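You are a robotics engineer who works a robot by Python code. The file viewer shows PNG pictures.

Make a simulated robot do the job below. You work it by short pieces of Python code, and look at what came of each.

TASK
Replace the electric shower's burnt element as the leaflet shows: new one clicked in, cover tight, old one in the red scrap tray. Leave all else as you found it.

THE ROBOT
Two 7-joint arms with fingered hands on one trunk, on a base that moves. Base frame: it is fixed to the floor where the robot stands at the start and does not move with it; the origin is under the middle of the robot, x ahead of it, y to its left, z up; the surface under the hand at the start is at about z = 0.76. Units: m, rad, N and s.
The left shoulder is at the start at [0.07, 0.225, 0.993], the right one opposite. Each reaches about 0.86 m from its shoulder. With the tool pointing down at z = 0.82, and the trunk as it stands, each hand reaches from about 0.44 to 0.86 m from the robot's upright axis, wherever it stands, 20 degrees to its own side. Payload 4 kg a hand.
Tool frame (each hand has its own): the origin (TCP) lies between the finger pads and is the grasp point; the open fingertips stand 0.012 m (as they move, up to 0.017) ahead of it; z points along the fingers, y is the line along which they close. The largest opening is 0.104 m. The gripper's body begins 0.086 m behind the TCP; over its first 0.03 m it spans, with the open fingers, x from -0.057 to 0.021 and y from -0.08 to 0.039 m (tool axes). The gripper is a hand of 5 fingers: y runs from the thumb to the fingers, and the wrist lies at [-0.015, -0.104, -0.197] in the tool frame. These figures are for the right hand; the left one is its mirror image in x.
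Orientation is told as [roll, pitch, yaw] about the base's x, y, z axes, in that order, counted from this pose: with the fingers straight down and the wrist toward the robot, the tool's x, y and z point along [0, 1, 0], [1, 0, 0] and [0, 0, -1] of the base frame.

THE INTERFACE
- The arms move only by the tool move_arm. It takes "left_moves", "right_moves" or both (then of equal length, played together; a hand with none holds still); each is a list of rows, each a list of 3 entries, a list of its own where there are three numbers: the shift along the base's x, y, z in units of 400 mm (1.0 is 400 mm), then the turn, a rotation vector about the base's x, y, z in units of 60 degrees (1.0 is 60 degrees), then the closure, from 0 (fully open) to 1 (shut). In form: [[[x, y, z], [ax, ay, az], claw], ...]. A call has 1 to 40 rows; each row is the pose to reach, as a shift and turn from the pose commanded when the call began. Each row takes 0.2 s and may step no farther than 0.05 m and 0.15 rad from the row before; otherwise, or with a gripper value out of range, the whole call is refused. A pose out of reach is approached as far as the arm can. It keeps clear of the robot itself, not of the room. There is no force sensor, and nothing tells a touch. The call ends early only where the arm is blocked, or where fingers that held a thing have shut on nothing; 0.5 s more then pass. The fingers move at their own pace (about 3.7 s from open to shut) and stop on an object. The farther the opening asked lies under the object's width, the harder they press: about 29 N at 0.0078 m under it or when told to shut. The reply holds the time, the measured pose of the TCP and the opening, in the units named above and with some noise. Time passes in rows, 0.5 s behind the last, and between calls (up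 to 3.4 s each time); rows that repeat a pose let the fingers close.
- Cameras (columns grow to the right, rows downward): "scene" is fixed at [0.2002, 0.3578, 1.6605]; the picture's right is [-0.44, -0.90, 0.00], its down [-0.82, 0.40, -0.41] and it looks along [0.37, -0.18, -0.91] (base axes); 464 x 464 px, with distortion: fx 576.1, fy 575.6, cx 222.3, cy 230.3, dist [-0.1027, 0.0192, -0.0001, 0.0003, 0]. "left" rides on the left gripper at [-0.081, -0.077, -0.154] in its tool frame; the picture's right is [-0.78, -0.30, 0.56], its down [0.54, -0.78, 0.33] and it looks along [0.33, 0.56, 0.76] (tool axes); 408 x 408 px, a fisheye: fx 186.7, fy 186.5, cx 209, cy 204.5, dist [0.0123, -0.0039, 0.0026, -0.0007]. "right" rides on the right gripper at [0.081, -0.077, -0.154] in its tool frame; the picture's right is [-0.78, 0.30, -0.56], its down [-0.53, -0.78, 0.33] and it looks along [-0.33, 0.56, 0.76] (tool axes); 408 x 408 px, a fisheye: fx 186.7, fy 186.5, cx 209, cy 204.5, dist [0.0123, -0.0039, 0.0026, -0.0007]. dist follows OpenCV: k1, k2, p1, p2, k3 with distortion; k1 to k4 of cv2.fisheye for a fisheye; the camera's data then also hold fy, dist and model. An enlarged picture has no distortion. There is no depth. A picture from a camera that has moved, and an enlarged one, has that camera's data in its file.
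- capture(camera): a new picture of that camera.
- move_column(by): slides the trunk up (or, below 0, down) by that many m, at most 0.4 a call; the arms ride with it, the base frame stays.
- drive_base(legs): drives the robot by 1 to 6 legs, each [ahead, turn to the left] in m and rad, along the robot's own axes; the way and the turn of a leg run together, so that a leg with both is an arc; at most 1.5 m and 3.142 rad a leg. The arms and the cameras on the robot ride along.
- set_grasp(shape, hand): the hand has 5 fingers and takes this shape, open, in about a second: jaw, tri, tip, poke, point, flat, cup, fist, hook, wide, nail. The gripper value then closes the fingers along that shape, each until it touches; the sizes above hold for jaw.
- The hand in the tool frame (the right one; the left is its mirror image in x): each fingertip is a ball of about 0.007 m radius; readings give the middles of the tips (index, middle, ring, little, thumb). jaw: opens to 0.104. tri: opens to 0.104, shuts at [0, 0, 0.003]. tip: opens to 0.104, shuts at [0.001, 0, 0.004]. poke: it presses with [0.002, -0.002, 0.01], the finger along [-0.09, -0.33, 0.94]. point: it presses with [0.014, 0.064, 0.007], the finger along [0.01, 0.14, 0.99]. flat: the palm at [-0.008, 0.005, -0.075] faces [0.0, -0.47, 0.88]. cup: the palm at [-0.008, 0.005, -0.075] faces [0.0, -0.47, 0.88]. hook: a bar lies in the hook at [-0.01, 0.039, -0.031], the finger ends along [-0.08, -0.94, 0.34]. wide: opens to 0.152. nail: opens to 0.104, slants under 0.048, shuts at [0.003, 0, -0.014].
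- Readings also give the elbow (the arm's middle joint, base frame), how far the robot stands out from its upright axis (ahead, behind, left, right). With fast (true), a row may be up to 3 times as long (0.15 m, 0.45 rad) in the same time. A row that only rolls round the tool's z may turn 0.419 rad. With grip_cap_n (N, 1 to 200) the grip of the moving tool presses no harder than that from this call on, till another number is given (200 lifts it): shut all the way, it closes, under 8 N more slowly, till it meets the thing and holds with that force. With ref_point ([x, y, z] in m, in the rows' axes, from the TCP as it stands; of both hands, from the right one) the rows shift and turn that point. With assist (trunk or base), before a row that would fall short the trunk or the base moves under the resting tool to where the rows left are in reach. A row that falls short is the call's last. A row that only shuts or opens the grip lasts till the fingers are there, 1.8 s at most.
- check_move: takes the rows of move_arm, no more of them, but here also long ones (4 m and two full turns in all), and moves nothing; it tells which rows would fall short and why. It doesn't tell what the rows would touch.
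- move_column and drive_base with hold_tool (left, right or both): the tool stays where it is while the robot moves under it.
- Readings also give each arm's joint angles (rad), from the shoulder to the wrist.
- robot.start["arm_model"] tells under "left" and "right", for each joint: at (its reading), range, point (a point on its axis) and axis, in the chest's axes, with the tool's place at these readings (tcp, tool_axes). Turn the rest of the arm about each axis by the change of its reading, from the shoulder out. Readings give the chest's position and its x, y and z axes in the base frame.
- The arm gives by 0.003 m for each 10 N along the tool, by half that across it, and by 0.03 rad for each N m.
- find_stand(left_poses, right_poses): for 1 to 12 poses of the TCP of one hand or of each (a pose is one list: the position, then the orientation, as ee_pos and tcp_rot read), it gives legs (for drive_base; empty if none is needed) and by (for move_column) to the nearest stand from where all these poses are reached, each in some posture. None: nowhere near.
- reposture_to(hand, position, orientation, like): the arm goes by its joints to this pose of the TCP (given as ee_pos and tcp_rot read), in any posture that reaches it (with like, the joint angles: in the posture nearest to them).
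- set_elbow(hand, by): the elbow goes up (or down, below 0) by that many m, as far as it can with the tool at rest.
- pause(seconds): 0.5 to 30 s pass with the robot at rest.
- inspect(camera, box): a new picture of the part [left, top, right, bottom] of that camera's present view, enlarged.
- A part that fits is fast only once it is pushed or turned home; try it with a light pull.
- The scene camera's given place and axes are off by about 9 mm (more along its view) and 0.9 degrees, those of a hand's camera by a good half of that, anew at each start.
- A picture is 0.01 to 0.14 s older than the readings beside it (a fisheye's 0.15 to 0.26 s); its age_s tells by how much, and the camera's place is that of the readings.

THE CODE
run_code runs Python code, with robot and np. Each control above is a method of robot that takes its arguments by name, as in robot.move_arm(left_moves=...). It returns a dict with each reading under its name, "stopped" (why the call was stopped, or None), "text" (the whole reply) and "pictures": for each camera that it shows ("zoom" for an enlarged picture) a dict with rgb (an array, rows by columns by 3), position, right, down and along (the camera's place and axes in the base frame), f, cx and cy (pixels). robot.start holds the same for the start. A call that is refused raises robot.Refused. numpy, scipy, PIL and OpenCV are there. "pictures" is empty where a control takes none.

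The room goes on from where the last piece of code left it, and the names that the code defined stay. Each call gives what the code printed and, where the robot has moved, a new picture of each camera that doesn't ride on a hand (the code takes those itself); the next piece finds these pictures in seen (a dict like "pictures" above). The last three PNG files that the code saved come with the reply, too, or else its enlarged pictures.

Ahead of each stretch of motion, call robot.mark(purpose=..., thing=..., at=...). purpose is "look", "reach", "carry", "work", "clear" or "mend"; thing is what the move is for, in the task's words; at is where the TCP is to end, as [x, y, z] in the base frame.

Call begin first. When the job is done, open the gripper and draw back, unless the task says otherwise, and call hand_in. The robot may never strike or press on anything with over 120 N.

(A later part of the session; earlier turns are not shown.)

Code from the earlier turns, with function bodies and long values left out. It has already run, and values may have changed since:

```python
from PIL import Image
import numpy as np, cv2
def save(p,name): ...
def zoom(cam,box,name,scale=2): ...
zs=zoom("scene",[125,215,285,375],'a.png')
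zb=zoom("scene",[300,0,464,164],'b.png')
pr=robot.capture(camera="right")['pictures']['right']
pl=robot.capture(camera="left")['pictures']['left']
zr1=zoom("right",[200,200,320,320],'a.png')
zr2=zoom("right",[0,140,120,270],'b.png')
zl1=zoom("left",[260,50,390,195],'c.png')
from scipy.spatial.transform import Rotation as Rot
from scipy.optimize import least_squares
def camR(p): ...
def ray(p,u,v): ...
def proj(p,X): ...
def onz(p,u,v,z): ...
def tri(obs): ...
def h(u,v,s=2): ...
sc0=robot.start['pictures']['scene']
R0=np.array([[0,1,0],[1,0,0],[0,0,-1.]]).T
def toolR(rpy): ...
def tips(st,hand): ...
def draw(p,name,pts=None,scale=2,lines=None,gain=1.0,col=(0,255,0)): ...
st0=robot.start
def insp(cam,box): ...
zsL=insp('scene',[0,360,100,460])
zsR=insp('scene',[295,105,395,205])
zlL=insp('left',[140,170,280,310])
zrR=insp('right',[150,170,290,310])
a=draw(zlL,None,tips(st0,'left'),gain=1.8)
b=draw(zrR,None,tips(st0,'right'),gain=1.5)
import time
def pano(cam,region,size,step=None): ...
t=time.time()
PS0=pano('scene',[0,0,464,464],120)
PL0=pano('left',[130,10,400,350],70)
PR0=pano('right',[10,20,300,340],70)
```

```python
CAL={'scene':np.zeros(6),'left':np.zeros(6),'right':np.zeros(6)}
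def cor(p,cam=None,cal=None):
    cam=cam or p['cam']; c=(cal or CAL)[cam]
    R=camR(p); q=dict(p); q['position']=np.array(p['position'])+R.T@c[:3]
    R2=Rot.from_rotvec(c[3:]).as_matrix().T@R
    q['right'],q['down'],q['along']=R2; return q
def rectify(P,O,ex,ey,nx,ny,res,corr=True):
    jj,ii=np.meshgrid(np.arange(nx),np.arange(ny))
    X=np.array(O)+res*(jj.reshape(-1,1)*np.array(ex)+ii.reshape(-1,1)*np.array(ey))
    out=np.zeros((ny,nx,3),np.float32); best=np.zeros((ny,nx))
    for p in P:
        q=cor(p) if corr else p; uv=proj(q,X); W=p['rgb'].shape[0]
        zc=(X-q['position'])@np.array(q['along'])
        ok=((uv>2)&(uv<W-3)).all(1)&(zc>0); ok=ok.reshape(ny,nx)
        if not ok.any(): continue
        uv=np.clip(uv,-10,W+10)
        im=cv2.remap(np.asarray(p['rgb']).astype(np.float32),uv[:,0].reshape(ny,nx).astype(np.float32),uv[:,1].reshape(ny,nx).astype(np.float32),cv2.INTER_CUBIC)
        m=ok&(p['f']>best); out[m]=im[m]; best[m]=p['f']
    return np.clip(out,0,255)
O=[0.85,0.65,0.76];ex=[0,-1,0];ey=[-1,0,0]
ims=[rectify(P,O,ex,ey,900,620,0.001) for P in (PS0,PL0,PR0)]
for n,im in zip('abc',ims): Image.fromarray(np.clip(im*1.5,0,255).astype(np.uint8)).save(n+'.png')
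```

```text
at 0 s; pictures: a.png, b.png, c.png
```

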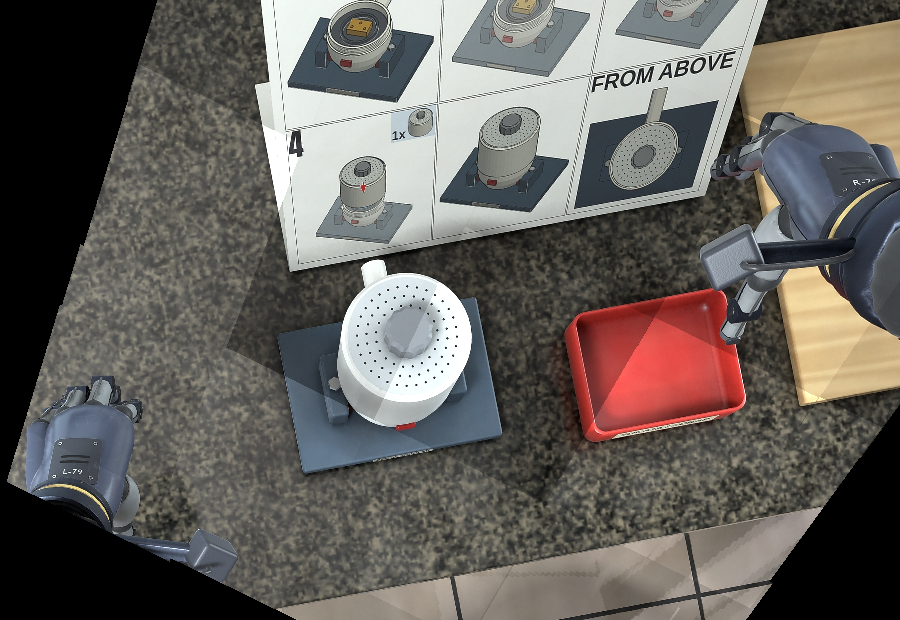

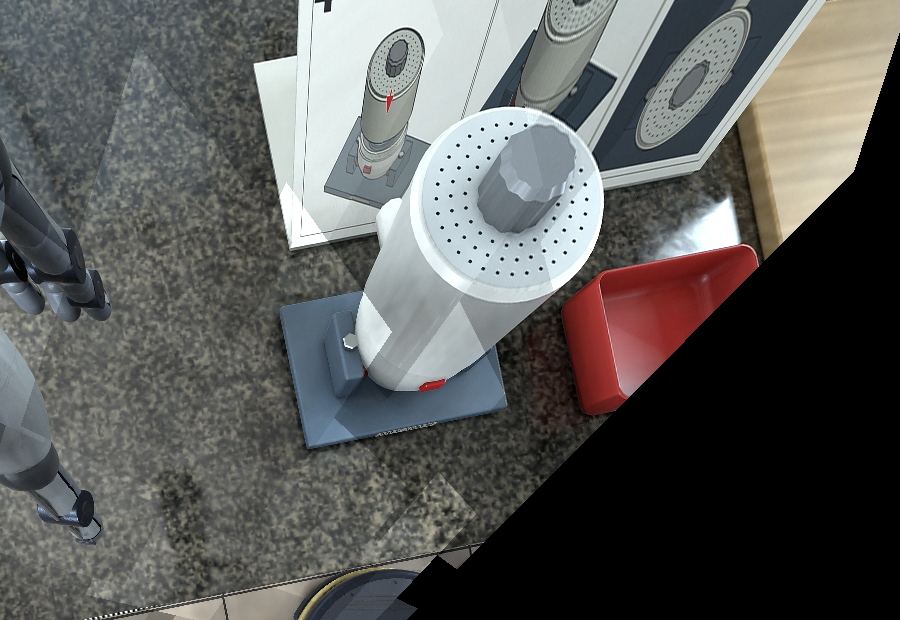

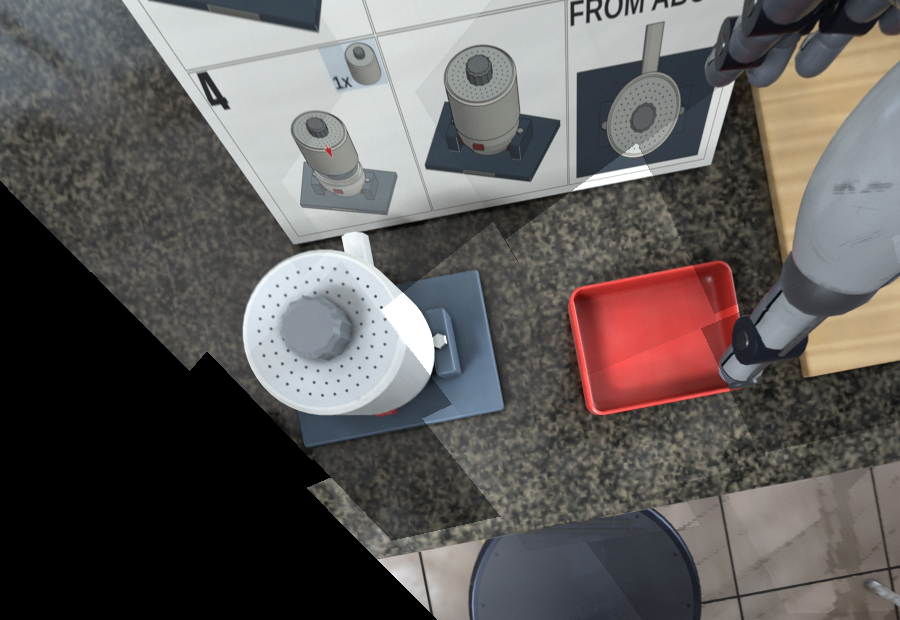

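```python
def rectn(P,O,ex,ey,nx,ny,res,sig=8):
    jj,ii=np.meshgrid(np.arange(nx),np.arange(ny))
    X=np.array(O)+res*(jj.reshape(-1,1)*np.array(ex)+ii.reshape(-1,1)*np.array(ey))
    out=np.zeros((ny,nx),np.float32); best=np.zeros((ny,nx))
    for p in P:
        q=cor(p); uv=proj(q,X); W=p['rgb'].shape[0]
        zc=(X-q['position'])@np.array(q['along'])
        ok=(((uv>2)&(uv<W-3)).all(1)&(zc>0)).reshape(ny,nx)
        if not ok.any(): continue
        uv=np.clip(uv,-10,W+10)
        g=np.log(np.asarray(p['rgb']).astype(np.float32).mean(2)+10)
        im=cv2.remap(g,uv[:,0].reshape(ny,nx).astype(np.float32),uv[:,1].reshape(ny,nx).astype(np.float32),cv2.INTER_LINEAR)
        w=ok.astype(np.float32); G=lambda a,s:cv2.GaussianBlur(a*w,(0,0),s)/(cv2.GaussianBlur(w,(0,0),s)+1e-6)
        im=G(im,1.0)-G(im,sig); im=im/np.sqrt(G(im*im,sig*2)+1e-4)
        m=ok&(p['f']>best); out[m]=im[m]; best[m]=p['f']
    return out,best>0
def match(PA,PB,O,ex,ey,nx,ny,res,win=22,srch=40,step=40,thr=0.7):
    A,ma=rectn(PA,O,ex,ey,nx,ny,res);B,mb=rectn(PB,O,ex,ey,nx,ny,res); out=[]
    W=lambda x,y:np.array(O)+res*(x*np.array(ex)+y*np.array(ey))
    def dirc(P,X):
        q=cor(P[0]); d=camR(q)@(X-q['position']); return d/np.linalg.norm(d)
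    for y in range(win+srch,ny-win-srch,step):
        for x in range(win+srch,nx-win-srch,step):
            if not ma[y-win:y+win+1,x-win:x+win+1].all() or not mb[y,x]: continue
            c=cv2.matchTemplate(B[y-win-srch:y+win+srch+1,x-win-srch:x+win+srch+1],A[y-win:y+win+1,x-win:x+win+1],cv2.TM_CCOEFF_NORMED)
            j,i=np.unravel_index(c.argmax(),c.shape)
            if c[j,i]<thr or min(i,j)<1 or max(i,j)>2*srch-1: continue
            dx=i-srch+0.5*(c[j,i-1]-c[j,i+1])/(c[j,i-1]-2*c[j,i]+c[j,i+1]); dy=j-srch+0.5*(c[j-1,i]-c[j+1,i])/(c[j-1,i]-2*c[j,i]+c[j+1,i])
            if not mb[int(y+dy)-win:int(y+dy)+win+1,int(x+dx)-win:int(x+dx)+win+1].all(): continue
            out.append(dict(a=PA[0],da=dirc(PA,W(x,y)),b=PB[0],db=dirc(PB,W(x+dx,y+dy)),c=c[j,i],d=(dx,dy),X=W(x,y)))
    return out
O=[0.90,0.70,0.76]
M_SL=match(PS0,PL0,O,ex,ey,1000,740,0.001); M_SR=match(PS0,PR0,O,ex,ey,1000,740,0.001); M_LR=match(PL0,PR0,O,ex,ey,1000,740,0.001,srch=15,step=25)
for M in (M_SL,M_SR,M_LR):
    print(len(M)); 
    for m in M[::3]: print('  ',m['X'][:2],np.round(m['d'],1),round(float(m['c']),2))
```

```text
82
   [0.838 0.438] [ -1.9 -17.8] 0.95
   [ 0.798 -0.162] [ 39.4 -39. ] 0.88
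   [0.758 0.438] [ -0.8 -18.2] 0.98
   [ 0.758 -0.202] [ -1. -32.] 0.93
   [0.718 0.398] [ -0.8 -18.6] 0.97
   [0.678 0.398] [ -0.4 -18.9] 0.97
   [0.638 0.438] [  0.7 -19.4] 0.97
   [ 0.638 -0.002] [ -9.3 -22.3] 0.72
   [0.598 0.478] [  1.8 -19.5] 0.97
   [0.598 0.358] [ -0.4 -21.5] 0.85
   [0.558 0.518] [  2.8 -19.6] 0.96
   [0.558 0.398] [  1.2 -20.3] 0.96
   [0.518 0.478] [  2.9 -20.3] 0.98
   [0.518 0.318] [ 19.1 -30.2] 0.84
   [0.478 0.438] [  2.8 -21.1] 0.97
   [0.478 0.118] [ -4.1 -24. ] 0.84
   [0.438 0.438] [  3.2 -21.8] 0.96
   [0.438 0.278] [ 15.5 -35.3] 0.75
   [0.398 0.478] [  4.4 -22.1] 0.95
   [0.398 0.358] [  3.2 -23.9] 0.91
   [0.398 0.238] [ -0.2 -24.9] 0.9
   [0.398 0.118] [ -3.7 -25.5] 0.95
   [0.358 0.398] [  3.5 -23.2] 0.95
   [0.358 0.278] [  0.9 -24.8] 0.97
   [0.358 0.158] [ -2.1 -25.9] 0.97
   [0.318 0.318] [  2.3 -25. ] 0.97
   [0.318 0.198] [ -0.7 -26.2] 0.95
   [0.278 0.278] [  1.9 -25.3] 0.77
86
   [ 0.758 -0.082] [-14.9  31.2] 0.72
   [0.678 0.478] [  6.3 -28. ] 0.92
   [ 0.678 -0.002] [ -0.4 -31.2] 0.79
   [0.638 0.478] [  6.9 -27.6] 0.97
   [0.638 0.198] [-15.4 -33.1] 0.86
   [0.638 0.078] [  1.8 -28.9] 0.84
   [ 0.638 -0.042] [  5.7 -30.2] 0.97
   [0.598 0.478] [  7.5 -27.2] 0.96
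   [0.598 0.198] [  5.7 -28.8] 0.9
   [0.598 0.078] [  5.2 -29. ] 0.99
   [0.558 0.518] [  8.6 -26.9] 0.97
   [0.558 0.158] [  4.8 -28.3] 0.75
   [0.558 0.038] [  5.2 -28. ] 0.94
   [0.518 0.478] [  8.7 -27. ] 0.97
   [0.518 0.038] [  3.3 -27.1] 0.94
   [0.478 0.118] [  4.8 -28.2] 0.96
   [ 0.478 -0.042] [  3.7 -28.2] 0.75
   [0.438 0.198] [-18.7 -15.5] 0.86
   [ 0.438 -0.002] [  6.9 -25.9] 0.77
   [ 0.438 -0.202] [  3.  -28.1] 0.92
   [0.398 0.158] [  5.  -27.7] 0.85
   [ 0.398 -0.002] [  3.7 -27.3] 0.73
   [ 0.398 -0.122] [  2.6 -29. ] 0.97
   [0.358 0.238] [  6.1 -28.9] 0.99
   [0.358 0.118] [  4.3 -29. ] 0.96
   [ 0.358 -0.002] [  3.1 -29.1] 0.99
   [ 0.358 -0.122] [  1.9 -29.7] 0.92
   [0.318 0.198] [  5.5 -29.6] 0.94
   [0.318 0.078] [  3.8 -29.2] 0.81
112
   [0.863 0.663] [  4.6 -12.3] 0.89
   [0.863 0.588] [  4.5 -12.7] 0.84
   [0.838 0.638] [  4.8 -12. ] 0.8
   [0.813 0.613] [  5.  -11.4] 0.76
   [0.788 0.663] [  5.1 -10.4] 0.71
   [0.788 0.563] [  5.2 -11. ] 0.92
   [0.763 0.638] [  5.2 -10. ] 0.84
   [0.763 0.563] [  5.3 -10.2] 0.92
   [0.738 0.638] [ 5.5 -9.4] 0.75
   [0.738 0.563] [ 5.2 -9.7] 0.95
   [ 0.738 -0.137] [ 8.8 -2.6] 0.88
   [0.713 0.588] [ 5.6 -9. ] 0.91
   [0.713 0.513] [ 5.3 -9.6] 0.94
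   [ 0.713 -0.137] [ 5.8 -1.7] 0.95
   [0.688 0.563] [ 5.5 -8.6] 0.94
   [0.688 0.488] [ 5.6 -8.9] 0.96
   [0.663 0.588] [ 5.6 -8. ] 0.91
   [0.663 0.513] [ 5.4 -8.6] 0.95
   [0.638 0.588] [ 5.5 -7.5] 0.73
   [0.638 0.513] [ 5.6 -8. ] 0.96
   [0.638 0.438] [ 5.8 -8. ] 0.96
   [0.613 0.513] [ 5.6 -7.7] 0.96
   [0.613 0.438] [ 5.7 -7.6] 0.96
   [0.613 0.013] [13.8 -6.8] 0.78
   [0.588 0.463] [ 5.8 -7.2] 0.98
   [0.563 0.513] [ 5.7 -7.1] 0.95
   [0.563 0.438] [ 5.8 -6.9] 0.95
   [0.513 0.113] [ 8.9 -4.6] 0.71
   [0.438 0.213] [ 7.2 -2.3] 0.84
   [0.438 0.088] [ 8.  -2.8] 0.71
   [0.413 0.213] [ 7.  -2.7] 0.85
   [0.413 0.138] [ 7.7 -3.1] 0.97
   [0.388 0.263] [ 6. -4.] 0.98
   [0.388 0.188] [ 6.7 -3.3] 0.96
   [0.363 0.288] [ 5.8 -4.2] 0.96
   [0.363 0.213] [ 6.2 -3.5] 0.96
   [0.338 0.263] [ 5.8 -3.9] 0.95
   [0.338 0.188] [ 6.2 -3.1] 0.97
at 0 s; pictures: none, as the robot has not moved
```

```python
def cdir(p,u,v):
    o,d=ray(p,u,v); return camR(p)@d
def skey(p): return (p['cam'],)+tuple(np.round(np.r_[p['position'],p['along'],p['right']],4))
SHOT={}
def pose(p,cal=None,shot=None):
    c=(cal or CAL)[p['cam']]
    if '_R' not in p: p['_R']=camR(p); p['_k']=skey(p)
    R=p['_R']; o=np.array(p['position'])+R.T@c[:3]; R2=Rot.from_rotvec(c[3:]).as_matrix().T@R
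    s=(SHOT if shot is None else shot).get(p['_k'])
    if s is not None:
        sg=1 if p['cam']=='right' else -1
        Ct=np.array([[-0.78,0.30*sg,-0.56*sg],[-0.535*sg,-0.78,0.33],[-0.33*sg,0.56,0.76]])
        tcp=np.array(p['position'])+R.T@(Ct@-np.array([0.081*sg,-0.077,-0.154]))
        Q=Rot.from_rotvec(s[3:]).as_matrix(); o=tcp+Q@(o-tcp)+s[:3]; R2=R2@Q.T
    return o,R2
def cor(p):
    o,R=pose(p); q=dict(p); q['position']=o; q['right'],q['down'],q['along']=R; return q
for z,c in ((zs,'scene'),(zb,'scene'),(zsL,'scene'),(zsR,'scene'),(sc0,'scene'),(zl1,'left'),(zlL,'left'),(pl,'left'),(zr1,'right'),(zr2,'right'),(zrR,'right'),(pr,'right')): z['cam']=c
def insp(cam,box):
    z=robot.inspect(camera=cam,box=[int(b) for b in box])['pictures']['zoom']; z['cam']=cam; return z
def cap(cam):
    z=robot.capture(camera=cam)['pictures'][cam]; z['cam']=cam; return z
TL=tips(st0,'left');TR=tips(st0,'right')
KN=[(zlL,cdir(zlL,*h(u,v)),TL[i],0.0008) for i,(u,v) in {0:(363,143),1:(313,181),2:(253,208),4:(525,668)}.items()]
KN+=[(zrR,cdir(zrR,*h(u,v)),TR[i],0.0008) for i,(u,v) in {0:(382,129),1:(433,167),2:(493,195),4:(228,660)}.items()]
KN+=[(zsR,cdir(zsR,*h(u,v)),TR[i],0.001) for i,(u,v) in {0:(180,215),4:(634,818)}.items()]
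PLM=M_SL+M_SR+M_LR
FREE=[]  # lists of (pic,dir) for free 3D points
ZT=0.76
def bundle(verbose=True):
    global ZT
    pics=[m[k] for m in PLM for k in 'ab']+[k[0] for k in KN]+[o[0] for F in FREE for o in F]
    for p in pics: pose(p)
    keys=sorted({p['_k'] for p in pics if p['cam']!='scene'}); rep={p['_k']:p for p in pics}
    allk=list(rep); idx={k:i for i,k in enumerate(allk)}
    ia=np.array([idx[m['a']['_k']] for m in PLM]); ib=np.array([idx[m['b']['_k']] for m in PLM])
    da=np.array([m['da'] for m in PLM]); db=np.array([m['db'] for m in PLM]); onT=np.array([m.get('T',True) for m in PLM])
    def unpack(x): return {'scene':x[:6],'left':x[6:12],'right':x[12:18]},x[18],{k:x[19+6*i:25+6*i] for i,k in enumerate(keys)}
    def f(x,parts=False):
        cal,zt,sh=unpack(x); PP=[pose(rep[k],cal,sh) for k in allk]; Os=np.array([a for a,b in PP]); Rs=np.array([b for a,b in PP])
        A=np.einsum('nji,nj->ni',Rs[ia],da);B=np.einsum('nji,nj->ni',Rs[ib],db)
        XA=Os[ia]+A*((zt-Os[ia][:,2])/A[:,2])[:,None];XB=Os[ib]+B*((zt-Os[ib][:,2])/B[:,2])[:,None]
        e=(XA-XB)[:,:2]; n=np.cross(A,B); n/=np.linalg.norm(n,axis=1)[:,None]
        e[~onT,0]=((Os[ia]-Os[ib])*n).sum(1)[~onT]; e[~onT,1]=0
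        r1=e/0.0004; nn=np.linalg.norm(r1,axis=1,keepdims=True)+1e-9; r1=r1/nn*np.sqrt(np.log1p(nn**2))
        r2=[]
        for p,d,X,s in KN:
            o,R=PP[idx[p['_k']]]; r2.append(np.cross(R.T@d,X-o)/s)
        r4=[]
        for F in FREE:
            Am=np.zeros((3,3));b=np.zeros(3);L=[]
            for p,d in F:
                o,R=PP[idx[p['_k']]]; w=R.T@d; M=np.eye(3)-np.outer(w,w); Am+=M;b+=M@o;L.append((o,M))
            X=np.linalg.solve(Am,b); r4+=[M@(X-o)/0.0003 for o,M in L]
        r3=[cal['scene']/np.r_[.006,.006,.010,[.011]*3],cal['left']/np.r_[[.0035]*3,[.007]*3],cal['right']/np.r_[[.0035]*3,[.007]*3],[(zt-.76)/.006]]+[v/np.r_[[.0004]*3,[.002]*3] for v in sh.values()]
        if parts: return e,r2,r4
        return np.concatenate([r1.ravel()]+r2+r4+r3)
    x0=np.concatenate([CAL['scene'],CAL['left'],CAL['right'],[ZT]]+[SHOT.get(k,np.zeros(6)) for k in keys])
    s=least_squares(f,x0,x_scale=0.001); cal,ZT,sh=unpack(s.x); CAL.update(cal); SHOT.update(sh)
    e,r2,r4=f(s.x,True); en=np.linalg.norm(e,axis=1)
    sd=np.sqrt(np.diag(np.linalg.inv(s.jac.T@s.jac)))
    if verbose:
        print('CAL',{k:np.round(v*1000,1) for k,v in CAL.items()},'ZT',ZT); print('sd',np.round(sd[:19]*1000,1)); print('shots',[np.round(v*1000,1) for v in sh.values()])
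        print('median',np.median(en),'inl',(en<.001).sum(),len(en)); print('known',np.round([np.linalg.norm(r) for r in r2],1),'free',np.round([np.linalg.norm(r) for r in r4],1))
    return en
CAL['scene']=np.array([0,-.005,0,.02,0,0.])
en=bundle()
```

```text
CAL {'scene': array([-1.7, -7. , 10.4, 13.6, -3.9,  5. ]), 'left': array([-2.8,  1.6, -2.4,  9.9,  7.8,  7.3]), 'right': array([  2.3,   1.1,  -1. , -10. ,  -9.2,   2.1])} ZT 0.7578039521538649
sd [1.3 1.2 1.  1.4 1.4 1.4 0.7 0.7 1.2 2.1 2.  2.2 0.7 0.6 1.  2.2 2.2 2.2
 1.6]
shots [array([-0. ,  0. ,  0. , -0.6, -0.1, -1.2]), array([-0. , -0. ,  0. ,  0.6,  1. , -0.3])]
median 0.00018535844275239594 inl 227 280
known [0.6 0.5 0.6 0.5 0.2 0.6 0.5 1.3 1.  1.6] free []
at 0 s; pictures: none, as the robot has not moved
```

```python
def T(*obs): 
    X,r=tri([(cor(p),*h(u,v)) for p,u,v in obs]); return X,np.round(np.array(r)*1000,1)
def Z(p,u,v,z): return onz(cor(p),*h(u,v),z)
print('knob top',T((zs,441,300),(zl1,291,436),(zr2,160,372)))
print('plate nl',T((zs,313,905),(zl1,243,797)),'fl',T((zs,28,510),(zl1,115,710)),'nr',T((zs,892,477),(zl1,531,565)))
def circ(c,r,z,n=72): 
    a=np.linspace(0,2*np.pi,n+1); return np.stack([c[0]+r*np.cos(a),c[1]+r*np.sin(a),np.full(n+1,z)],1)
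def look(cam,X,size):
    p=cap(cam); u,v=proj(cor(p),X)[0]; W=p['rgb'].shape[0]
    x=int(np.clip(u-size/2,0,W-size)); y=int(np.clip(v-size/2,0,W-size)); return insp(cam,[x,y,x+size,y+size])
X=T((zs,441,300),(zl1,291,436),(zr2,160,372))[0]-[0,0,0.015]
k_s=look('scene',X,90); k_l=look('left',X,76); k_r=look('right',X,60)
for n,p in zip('abc',(k_s,k_l,k_r)): draw(p,n+'.png'); print(p['f'])
```

```text
knob top (array([0.4842, 0.2573, 0.9161]), array([1.3, 1. , 0.8]))
plate nl (array([0.3996, 0.3418, 0.7741]), array([0.8, 0.8])) fl (array([0.5345, 0.3673, 0.7696]), array([0.1, 0.1])) nr (array([0.4359, 0.1473, 0.7704]), array([0., 0.]))
2959.0
236.7
433.0
at 0 s; pictures: a.png, b.png, c.png
```

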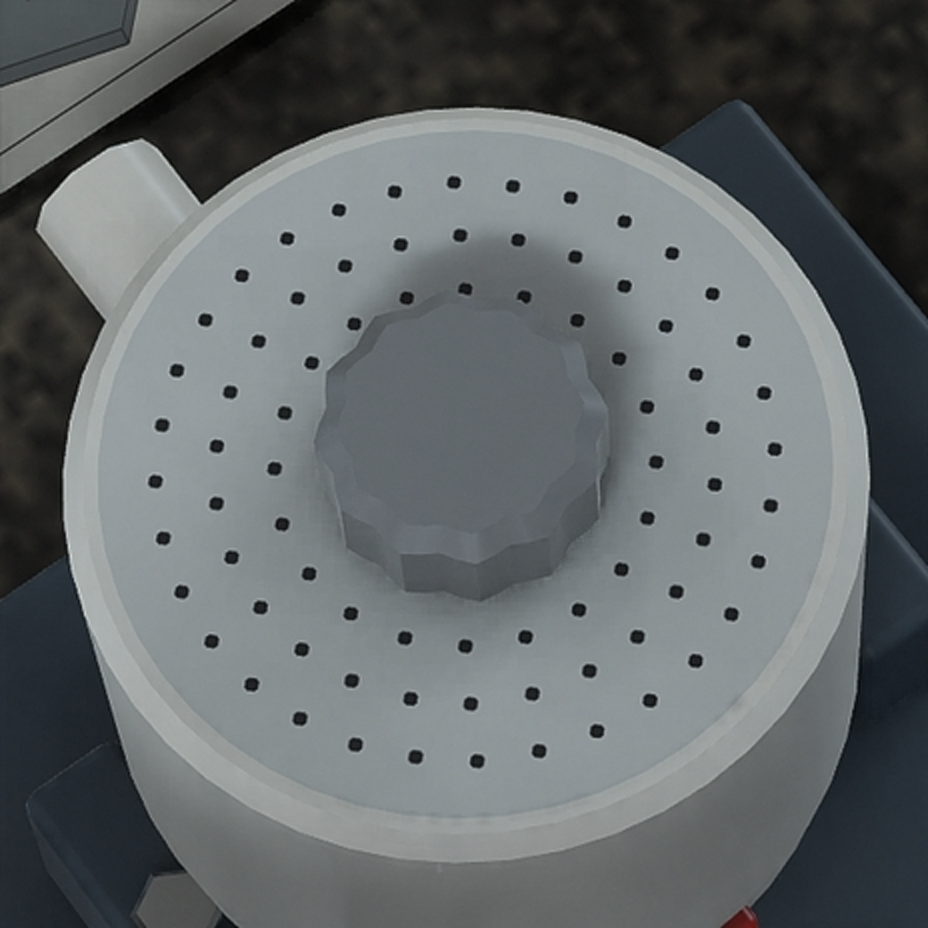

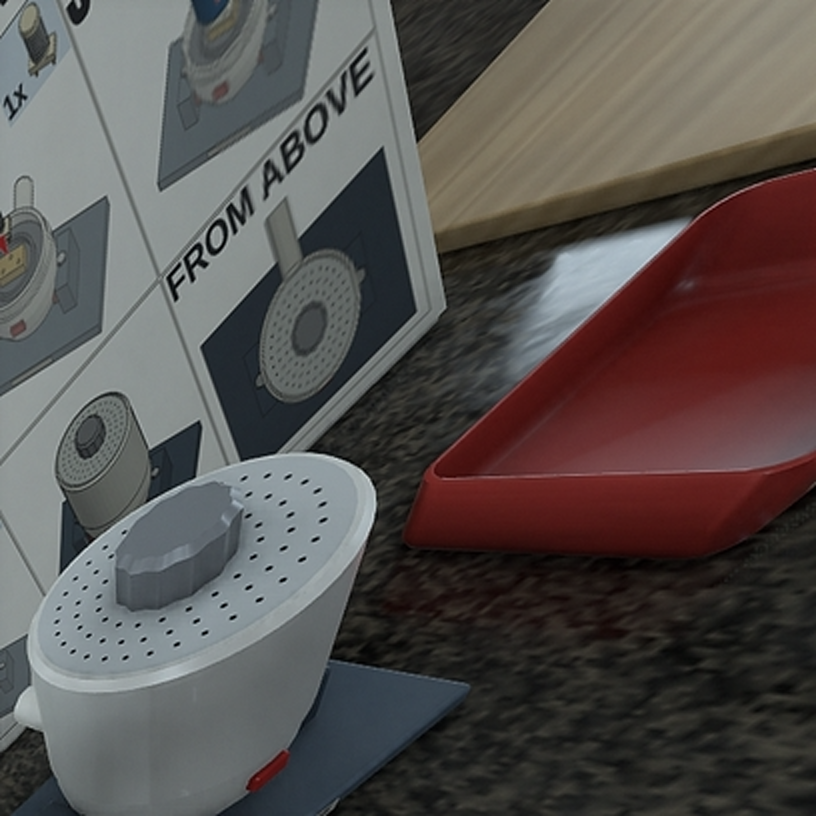

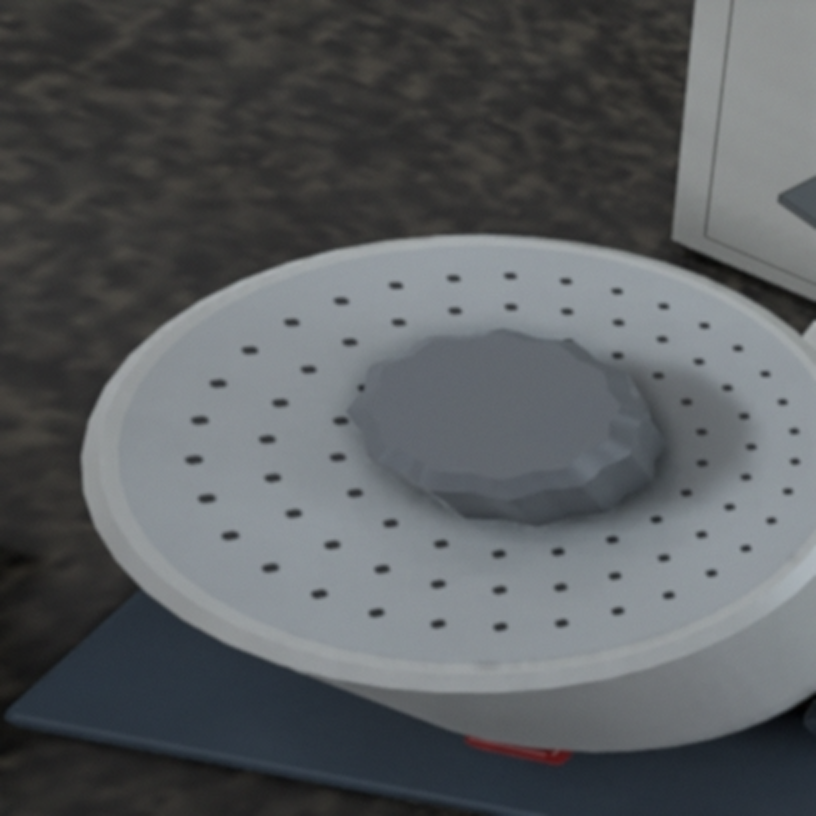

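```python
from scipy import ndimage as ndi
def dots(p,c,z,rmin=0.022,rmax=0.048,k=13):
    g=np.asarray(p['rgb']).astype(np.float32).mean(2); bg=cv2.medianBlur(g.astype(np.uint8),k).astype(np.float32)
    d=(bg-g)/(bg+1); lab,n=ndi.label((d>0.25)&(bg>70)); out=[]
    for i in range(1,n+1):
        m=lab==i
        if m.sum()>150 or m.sum()<2: continue
        v,u=ndi.center_of_mass(d*m); X=onz(cor(p),u,v,z)
        if rmin<np.hypot(*(X[:2]-c[:2]))<rmax: out.append((u,v))
    return np.array(out)
c0=np.array([0.4842,0.2573])
D={p['cam']:(p,dots(p,c0,0.897)) for p in (k_s,k_l,k_r)}
def ringres(x,cams):
    out=[]
    for c in cams:
        p,d=D[c]; q=cor(p); X=np.array([onz(q,u,v,x[2]) for u,v in d]); r=np.hypot(X[:,0]-x[0],X[:,1]-x[1])
        e=r[:,None]-x[3:6][None]; out.append(e[np.arange(len(r)),np.abs(e).argmin(1)])
    return np.concatenate(out)
s=least_squares(ringres,[*c0,0.897,.027,.035,.043],args=(list(D),),loss='cauchy',f_scale=0.0005); print(s.x,np.std(s.fun),[len(v[1]) for v in D.values()])
xx=s.x
for c in D:
    s2=least_squares(lambda y:ringres(np.r_[y[:2],xx[2],y[2:]],[c]),np.r_[xx[:2],xx[3:]],loss='cauchy',f_scale=0.0005); print(c,s2.x,np.std(s2.fun))
# add hole correspondences
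XS={c:np.array([onz(cor(D[c][0]),u,v,xx[2]) for u,v in D[c][1]]) for c in D}
FREE=[]
for i,X in enumerate(XS['scene']):
    if np.hypot(*(X[:2]-xx[:2]))<0.04: continue
    F=[(k_s,cdir(k_s,*D['scene'][1][i]))]
    for c in ('left','right'):
        dd=np.linalg.norm(XS[c]-X,axis=1); j=dd.argmin()
        if dd[j]<0.002: F.append((D[c][0],cdir(D[c][0],*D[c][1][j])))
    if len(F)==3: FREE.append(F)
FREE=FREE[::3]; print(len(FREE)); en=bundle()
s=least_squares(ringres,xx,args=(list(D),),loss='cauchy',f_scale=0.0005); print(s.x,np.std(s.fun)); xx=s.x
C=xx[:2].copy()
L=[circ(C,0.056,xx[2]-0.003),circ(C,0.02,xx[2]),circ(C,0.02,xx[2]+0.018),circ(C,0.056,0.83)]
draw(zl1,'a.png',lines=L); draw(k_s,'b.png',lines=L); draw(zs,'c.png',lines=L)
```

```text
[0.4857 0.2569 0.9001 0.0261 0.0341 0.0421] 0.00034864856489086234 [78, 60, 74]
scene [0.4858 0.257  0.0261 0.0341 0.0421] 5.8380477453232854e-05
left [0.486  0.257  0.0261 0.0341 0.0421] 0.0006075054199230212
right [0.4856 0.2568 0.0261 0.0341 0.0421] 8.029321866901388e-05
9
CAL {'scene': array([-1.9, -6.7, 10.4, 13.9, -3.6,  5.3]), 'left': array([-2.8,  1.7, -2.3, 10.3,  8. ,  7.4]), 'right': array([  2.3,   0.9,  -1.2, -10.5,  -8.9,   2.1])} ZT 0.7578276984819179
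sd [1.1 1.  1.  1.1 1.2 1.4 0.7 0.7 1.2 2.1 2.  2.2 0.7 0.6 1.  2.1 2.2 2.2
 1.6]
shots [array([-0. ,  0. ,  0. , -0.6, -0.1, -1.2]), array([-0. , -0. ,  0. ,  0.6,  1. , -0.3])]
median 0.00019138988711545486 inl 228 280
known [0.6 0.6 0.7 0.5 0.2 0.6 0.6 1.3 0.9 1.5] free [0.1 0.5 0.6 0.1 0.4 0.5 0.2 0.6 0.6 0.2 0.3 0.4 0.1 0.7 0.7 0.3 0.2 0.4
 0.2 0.4 0.5 0.2 0.3 0.5 0.2 0.3 0.4]
[0.4857 0.257  0.9001 0.0261 0.0341 0.0421] 0.00033618837999444846
at 0 s; pictures: a.png, b.png, c.png
```

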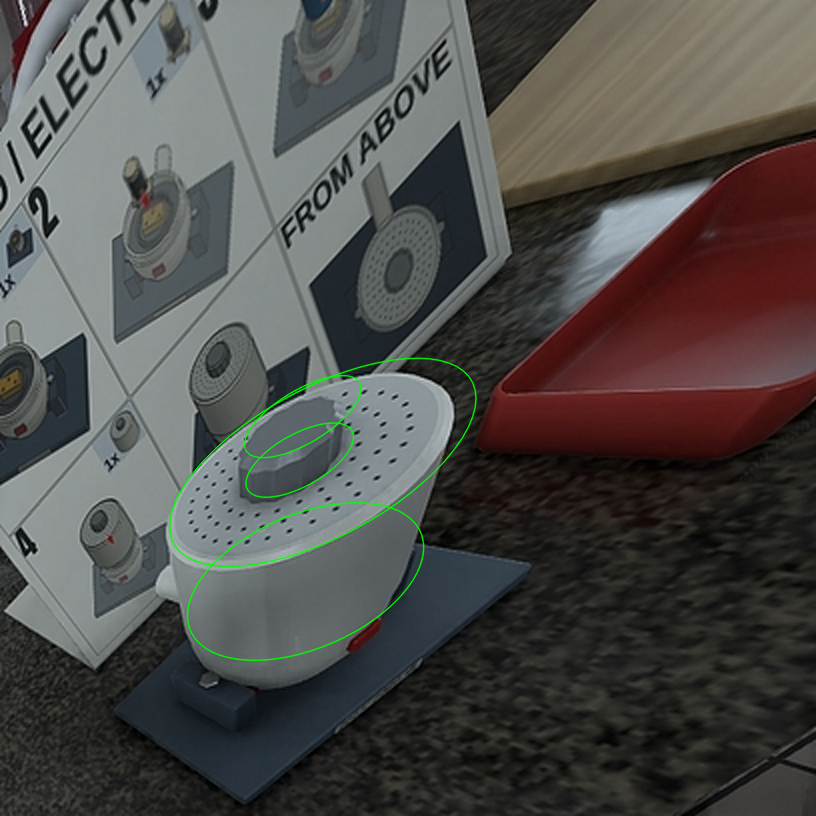

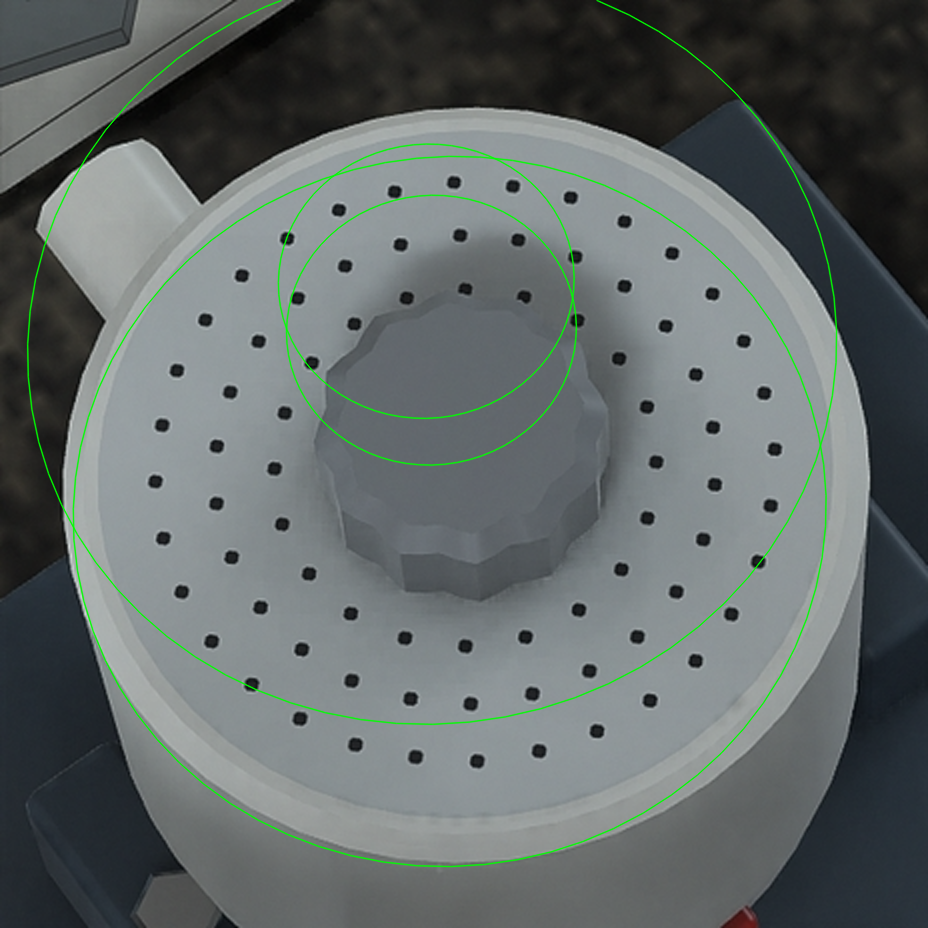

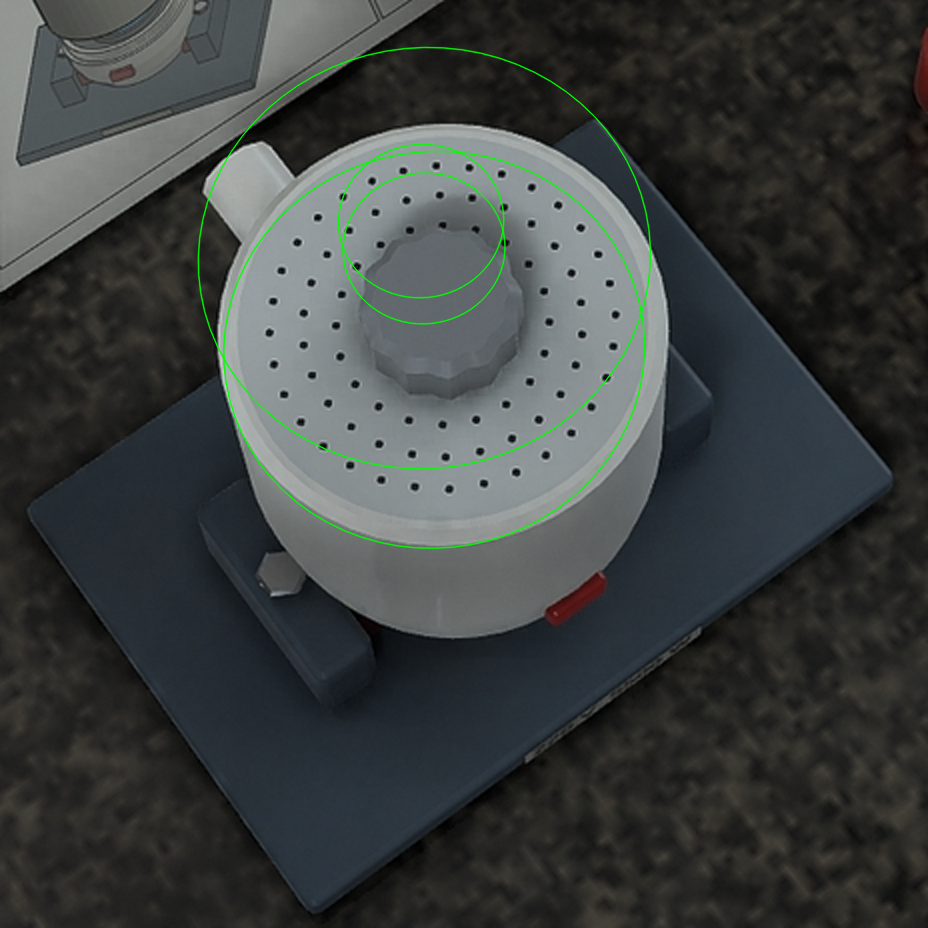

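```python
_draw=draw
def draw(p,name,pts=None,**k): return _draw(cor(p),name,pts,**k)
L=[circ(C,0.055,xx[2]-0.003),circ(C,0.02,xx[2]),circ(C,0.02,xx[2]+0.014),circ(C,0.017,xx[2]+0.017),circ(C,0.055,0.83)]
draw(zl1,'a.png',lines=L); draw(k_s,'b.png',lines=L)
print('leaflet TL',tri([(cor(sc0),32,113),(cor(pl),*h(329,69)),(cor(pr),*h(1032-816,48))]))
print('leaflet TR',tri([(cor(sc0),277,-8),(cor(pr),*h(1368-816,245))]))
print('leaflet bottom',onz(cor(sc0),123,266,ZT),onz(cor(sc0),313,140,ZT))
Lp=np.array(st0['left_ee_pos'])
d=(np.r_[C,0.912]-Lp)/0.4
for sgn in (1,-1):
    rows=[[list(d+[0,0,0.1]),[0,0,0],0],[list(d),[0,0,0],0]]+[[list(d),[0,0,sgn*a/60],0] for a in range(10,300,10)]
    r=robot.check_move(left_moves=rows); print(sgn,r['text'])
print({k:v for k,v in r.items()})
```

```text
leaflet TL (array([0.7442, 0.3782, 1.0291]), [np.float64(0.003191504682447133), np.float64(0.004881561084071628), np.float64(0.006039211563343666)])
leaflet TR (array([ 0.7894, -0.0154,  1.0362]), [np.float64(0.003139727702752398), np.float64(0.003139727702752353)])
leaflet bottom [0.6041 0.3519 0.7578] [ 0.6808 -0.0601  0.7578]
1 left hand would fall short: row 14, 15, 16, 17, 18, 19, 20, 21, 22, 23, 24, 25, 26, 27, 28, 29, 30, 31 (row 14: joint 2, 6 at its end (1 is at the shoulder); short by 0.002 m and 0.175 rad; another posture of the arm reaches the last pose; with assist the robot looks for a place from which the rows are in reach)
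left fingertips at the last pose, as now bent (base frame): [[0.5, 0.201, 0.909], [0.516, 0.206, 0.908], [0.532, 0.211, 0.912], [0.545, 0.218, 0.931], [0.465, 0.313, 0.91]]
-1 left hand would fall short: row 21, 22, 23, 24, 25, 26, 27, 28, 29, 30, 31 (row 21: joint 2, 6 at its end (1 is at the shoulder); short by 0.002 m and 0.105 rad; another posture of the arm reaches the last pose; with assist the robot looks for a place from which the rows are in reach)
left fingertips at the last pose, as now bent (base frame): [[0.511, 0.31, 0.909], [0.495, 0.317, 0.908], [0.48, 0.323, 0.912], [0.465, 0.326, 0.931], [0.465, 0.202, 0.91]]
{'stopped': None, 'text': 'left hand would fall short: row 21, 22, 23, 24, 25, 26, 27, 28, 29, 30, 31 (row 21: joint 2, 6 at its end (1 is at the shoulder); short by 0.002 m and 0.105 rad; another posture of the arm reaches the last pose; with assist the robot looks for a place from which the rows are in reach)\nleft fingertips at the last pose, as now bent (base frame): [[0.511, 0.31, 0.909], [0.495, 0.317, 0.908], [0.48, 0.323, 0.912], [0.465, 0.326, 0.931], [0.465, 0.202, 0.91]]', 'left hand would fall short': 'row 21, 22, 23, 24, 25, 26, 27, 28, 29, 30, 31 (row 21: joint 2, 6 at its end (1 is at the shoulder); short by 0.002 m and 0.105 rad; another posture of the arm reaches the last pose; with assist the robot looks for a place from which the rows are in reach)', 'left fingertips at the last pose, as now bent (base frame)': [[0.511, 0.31, 0.909], [0.495, 0.317, 0.908], [0.48, 0.323, 0.912], [0.465, 0.326, 0.931], [0.465, 0.202, 0.91]], 'pictures': {}}
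at 0 s; pictures: scene, a.png, b.png
```

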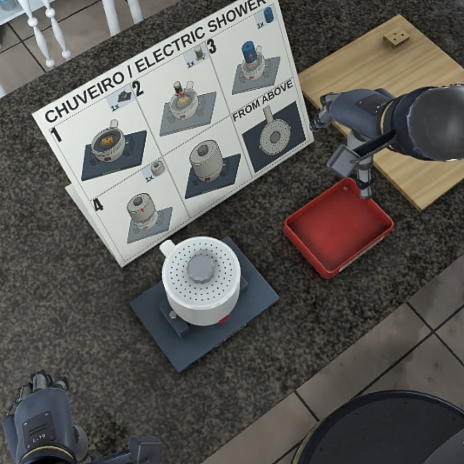

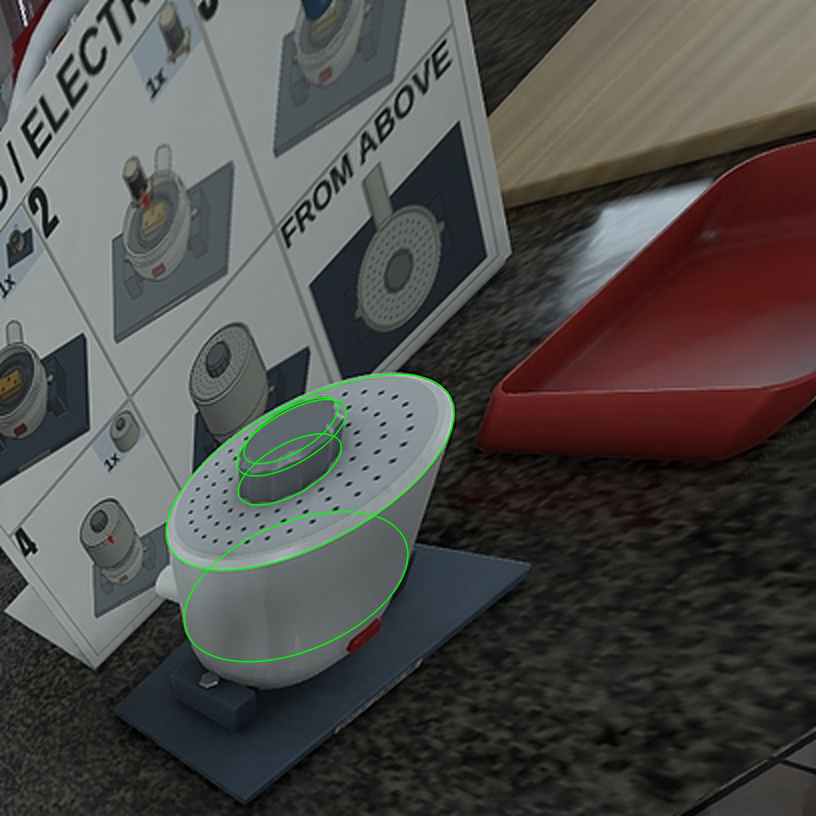

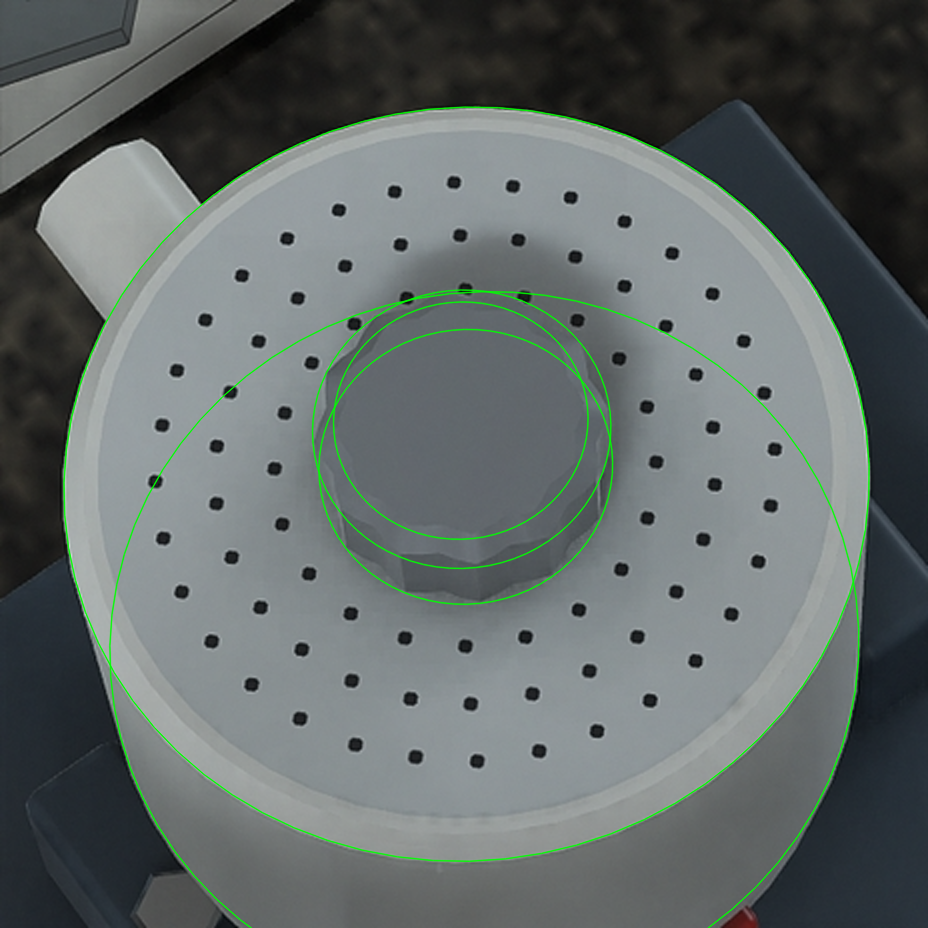

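```python
from scipy.interpolate import PchipInterpolator
CMD={'left':dict(p=np.array([0.3627,0.4906,0.9123]),R=Rot.identity(),c=0.0,yaw=0.0),'right':dict(p=np.array([0.5070,0.0382,1.0120]),R=Rot.identity(),c=0.0,yaw=0.0)}
ST=st0; LOG=[]
def Ry(yaw,tilt=(0,0)): return Rot.from_rotvec([np.radians(tilt[0]),np.radians(tilt[1]),0])*Rot.from_euler('z',yaw,degrees=True)
def cl(w): return float(np.clip(1-w/0.104,0,1))
def state(hand): 
    c=CMD[hand]; return np.r_[c['p'],c['yaw'],c['c'],c.get('tilt',(0,0))]
def path(hand,wps,n=None,vs=0.04,ws=0.135,ease=True):
    # wps: [x,y,z,yaw,closure(,tiltx,tilty)]
    s0=state(hand); W=[s0]+[np.r_[w,s0[len(w):]] for w in wps]; W=np.array(W,float)
    seg=np.maximum(np.maximum(np.linalg.norm(np.diff(W[:,:3],axis=0),axis=1)/vs,np.radians(np.abs(np.diff(W[:,3])))/ws),0.3)
    t=np.r_[0,np.cumsum(seg)]; F=PchipInterpolator(t/t[-1],W)
    m=n or max(int(np.ceil(t[-1])),1)
    while True:
        v=np.ones(m)
        if ease and m>=5: v[0]=v[-1]=0.35; v[1]=v[-2]=0.75
        P=F(np.cumsum(v)/v.sum()); Q=np.vstack([s0,P])
        if n or (np.linalg.norm(np.diff(Q[:,:3],axis=0),axis=1).max()<=min(vs*1.2,0.049) and np.radians(np.abs(np.diff(Q[:,3]))).max()<=ws*1.09): return P
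        m+=1
def rows_of(hand,P):
    c=CMD[hand]; rows=[]
    for w in P:
        rv=(Ry(w[3],w[5:7])*c['R'].inv()).as_rotvec()
        dy=np.radians(w[3]-c['yaw'])
        if abs(dy)>np.pi and np.linalg.norm(rv)>1e-6 and rv[2]*dy<0: rv=rv*(1-2*np.pi/np.linalg.norm(rv))
        rows.append([[float(x) for x in (w[:3]-c['p'])/0.4],[float(x) for x in rv/np.radians(60)],float(np.clip(w[4],0,1))])
    return rows
def chk(**P):
    r=robot.check_move(**{k+'_moves':rows_of(k,v) for k,v in P.items()}); print('\n'.join(l for l in r['text'].split('\n') if 'fingertips' not in l)); return r
def report(r,hands):
    for k in hands:
        c=CMD[k]; e=np.array(r[k+'_ee_pos'])-c['p']; er=(Rot.from_euler('xyz',r[k+'_tcp_rot'])*c['R'].inv()).as_rotvec()
        print(k,'pos',r[k+'_ee_pos'],'err mm',np.round(e*1000,1),'yaw',round(c['yaw'],1),'rot err deg',np.round(np.degrees(er),2),'w',r[k+'_width'])
        print('   tips',r[k+'_fingertips']); print('   q',r[k+'_joint angles'],'elbow',r[k+'_elbow'])
    print('t',r['t'],'stopped',r['stopped'],'chest',r['chest position'])
def go(kw={},**P):
    global ST
    r=robot.move_arm(**{k+'_moves':rows_of(k,v) for k,v in P.items()},**kw)
    for k,v in P.items():
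        w=v[-1]; CMD[k]=dict(p=np.array(w[:3]),R=Ry(w[3],w[5:7]),c=float(w[4]),yaw=float(w[3]),tilt=tuple(w[5:7]))
    ST=r; LOG.append(({k:dict(v) for k,v in CMD.items()},{k:v for k,v in r.items() if k!='pictures'})); report(r,P)
    ex_=[k for k in r if k not in st0]
    if ex_: print({k:r[k] for k in ex_})
    return r
robot.mark(purpose='reach',thing="shower's cover (knob)",at=[float(C[0]),float(C[1]),0.92])
r=robot.set_grasp(shape='tri',hand='left'); print(r['text'])
PLft=path('left',[[0.40,0.42,0.975,-55,0.15],[C[0]-0.005,C[1]+0.015,0.985,-150,cl(0.06)],[C[0],C[1],0.96,-170,cl(0.06)]])
PRgt=path('right',[[0.42,-0.04,0.94,75,0]],n=len(PLft))
print(len(PLft)); chk(left=PLft,right=PRgt)
```

```text
t: 0.9
left_ee_pos: [0.3628, 0.4906, 0.9121]
left_tcp_rot: [-0.004, 0.0, 0.0]
left_width: 0.1018
left_shape: tri
left_fingertips: [[-0.0089, 0.0584, 0.0026], [0.0089, 0.0594, 0.0038], [0.0251, -0.007, -0.0521], [0.0365, -0.0088, -0.0555], [-0.0002, -0.0589, 0.0023]]
left_joint angles: [-0.145, 1.138, 0.97, 2.084, 1.368, -1.827, 0.15]
left_elbow: [0.0621, 0.5288, 0.8663]
right_ee_pos: [0.5068, 0.0382, 1.0117]
right_tcp_rot: [0.0, -0.001, 0.0]
right_width: 0.1037
right_shape: jaw
right_fingertips: [[0.0055, 0.0584, 0.0032], [-0.0109, 0.0584, 0.004], [-0.0281, 0.0588, -0.0002], [-0.0431, 0.0572, -0.0187], [-0.0004, -0.0589, 0.0013]]
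right_joint angles: [1.939, 0.199, -1.319, 1.63, -1.836, 1.775, -1.773]
right_elbow: [0.375, -0.2715, 1.1152]
trunk travel left (down, up): [-0.488, 0.452]
robot x, y, heading: [-0.0002, -0.0006, 0.001]
stands out: [0.583, 0.27, 0.596, 0.335]
chest position: [-0.0001, 0.0003, 0.993]
chest axes: [[1.0, 0.0, -0.0001], [0.0, 1.0, -0.0002], [0.0001, 0.0002, 1.0]]
22
left hand would fall short: row 21, 22 (row 21: joint 2, 6 at its end (1 is at the shoulder); short by 0.005 m and 0.052 rad; another posture of the arm reaches the last pose; with assist the robot looks for a place from which the rows are in reach)
at 1 s; pictures: scene
```

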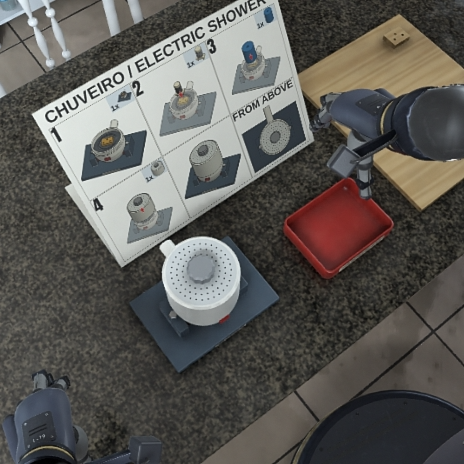

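```python
import re
def yawrange(hand,pos,y0=0,lim=260):
    out=[]
    for sgn in (-1,1):
        d=(np.array(pos)-CMD[hand]['p'])/0.4; angs=[y0]+[y0+sgn*a for a in range(10,lim,10)]
        rows=[[list(map(float,d)),[0,0,(a-CMD[hand]['yaw'])/60],0] for a in angs]
        r=robot.check_move(**{hand+'_moves':rows}); m=re.search(r'short: row (\d+).*?\(row \d+: (.*?)[;(]',r['text'])
        out.append((angs[int(m.group(1))-1],m.group(2)) if m else None)
    return out
for up in (0,0.05,0.1,0.15,0.2,0.3):
    print(up,'L knob',yawrange('left',[*C,0.92-up]),'L high',yawrange('left',[*C,1.02-up]))
for up in (0,0.1,0.2):
    print(up,'R shower',yawrange('right',[*C,0.87-up],60,160),'R high',yawrange('right',[*C,0.98-up],60,160),'R new',yawrange('right',[0.63,-0.35,0.83-up],60,160))
```

```text
0 L knob [(-190, 'joint 2, 6 at its end '), (120, 'joint 2, 6 at its end ')] L high [(-160, 'joint 2, 6 at its end '), (90, 'joint 2, 6 at its end ')]
0.05 L knob [(-230, 'joint 6, 7 at its end '), (150, 'joint 3, 7 at its end ')] L high [(-170, 'joint 2, 6 at its end '), (100, 'joint 2, 6 at its end ')]
0.1 L knob [(-230, 'joint 6, 7 at its end '), (140, 'joint 3, 7 at its end ')] L high [(-190, 'joint 2, 6 at its end '), (120, 'joint 2, 6 at its end ')]
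0.15 L knob [(-230, 'joint 6, 7 at its end '), (140, 'joint 3, 7 at its end ')] L high [(-230, 'joint 6, 7 at its end '), (150, 'joint 3, 7 at its end ')]
0.2 L knob [(-240, 'joint 6, 7 at its end '), (120, 'joint 6, 7 at its end ')] L high [(-230, 'joint 6, 7 at its end '), (140, 'joint 3, 7 at its end ')]
0.3 L knob [(-230, 'joint 7 at its end '), (100, "the arm would meet the robot's body")] L high [(-240, 'joint 6, 7 at its end '), (120, 'joint 6, 7 at its end ')]
0 R shower [(0, "the arm would meet the robot's body"), (80, 'joint 7 at its end ')] R high [(10, "the arm would meet the robot's body"), (80, 'joint 7 at its end ')] R new [(60, 'joint 7 at its end '), (60, 'joint 7 at its end ')]
0.1 R shower [(0, "the arm would meet the robot's body"), (80, 'joint 7 at its end ')] R high [(0, "the arm would meet the robot's body"), (80, 'joint 7 at its end ')] R new [(60, 'joint 7 at its end '), (60, 'joint 7 at its end ')]
0.2 R shower [(10, "the arm would meet the robot's body"), (80, 'joint 7 at its end ')] R high [(0, "the arm would meet the robot's body"), (80, 'joint 7 at its end ')] R new [(60, 'joint 7 at its end '), (60, 'joint 7 at its end ')]
at 1 s; pictures: scene
```

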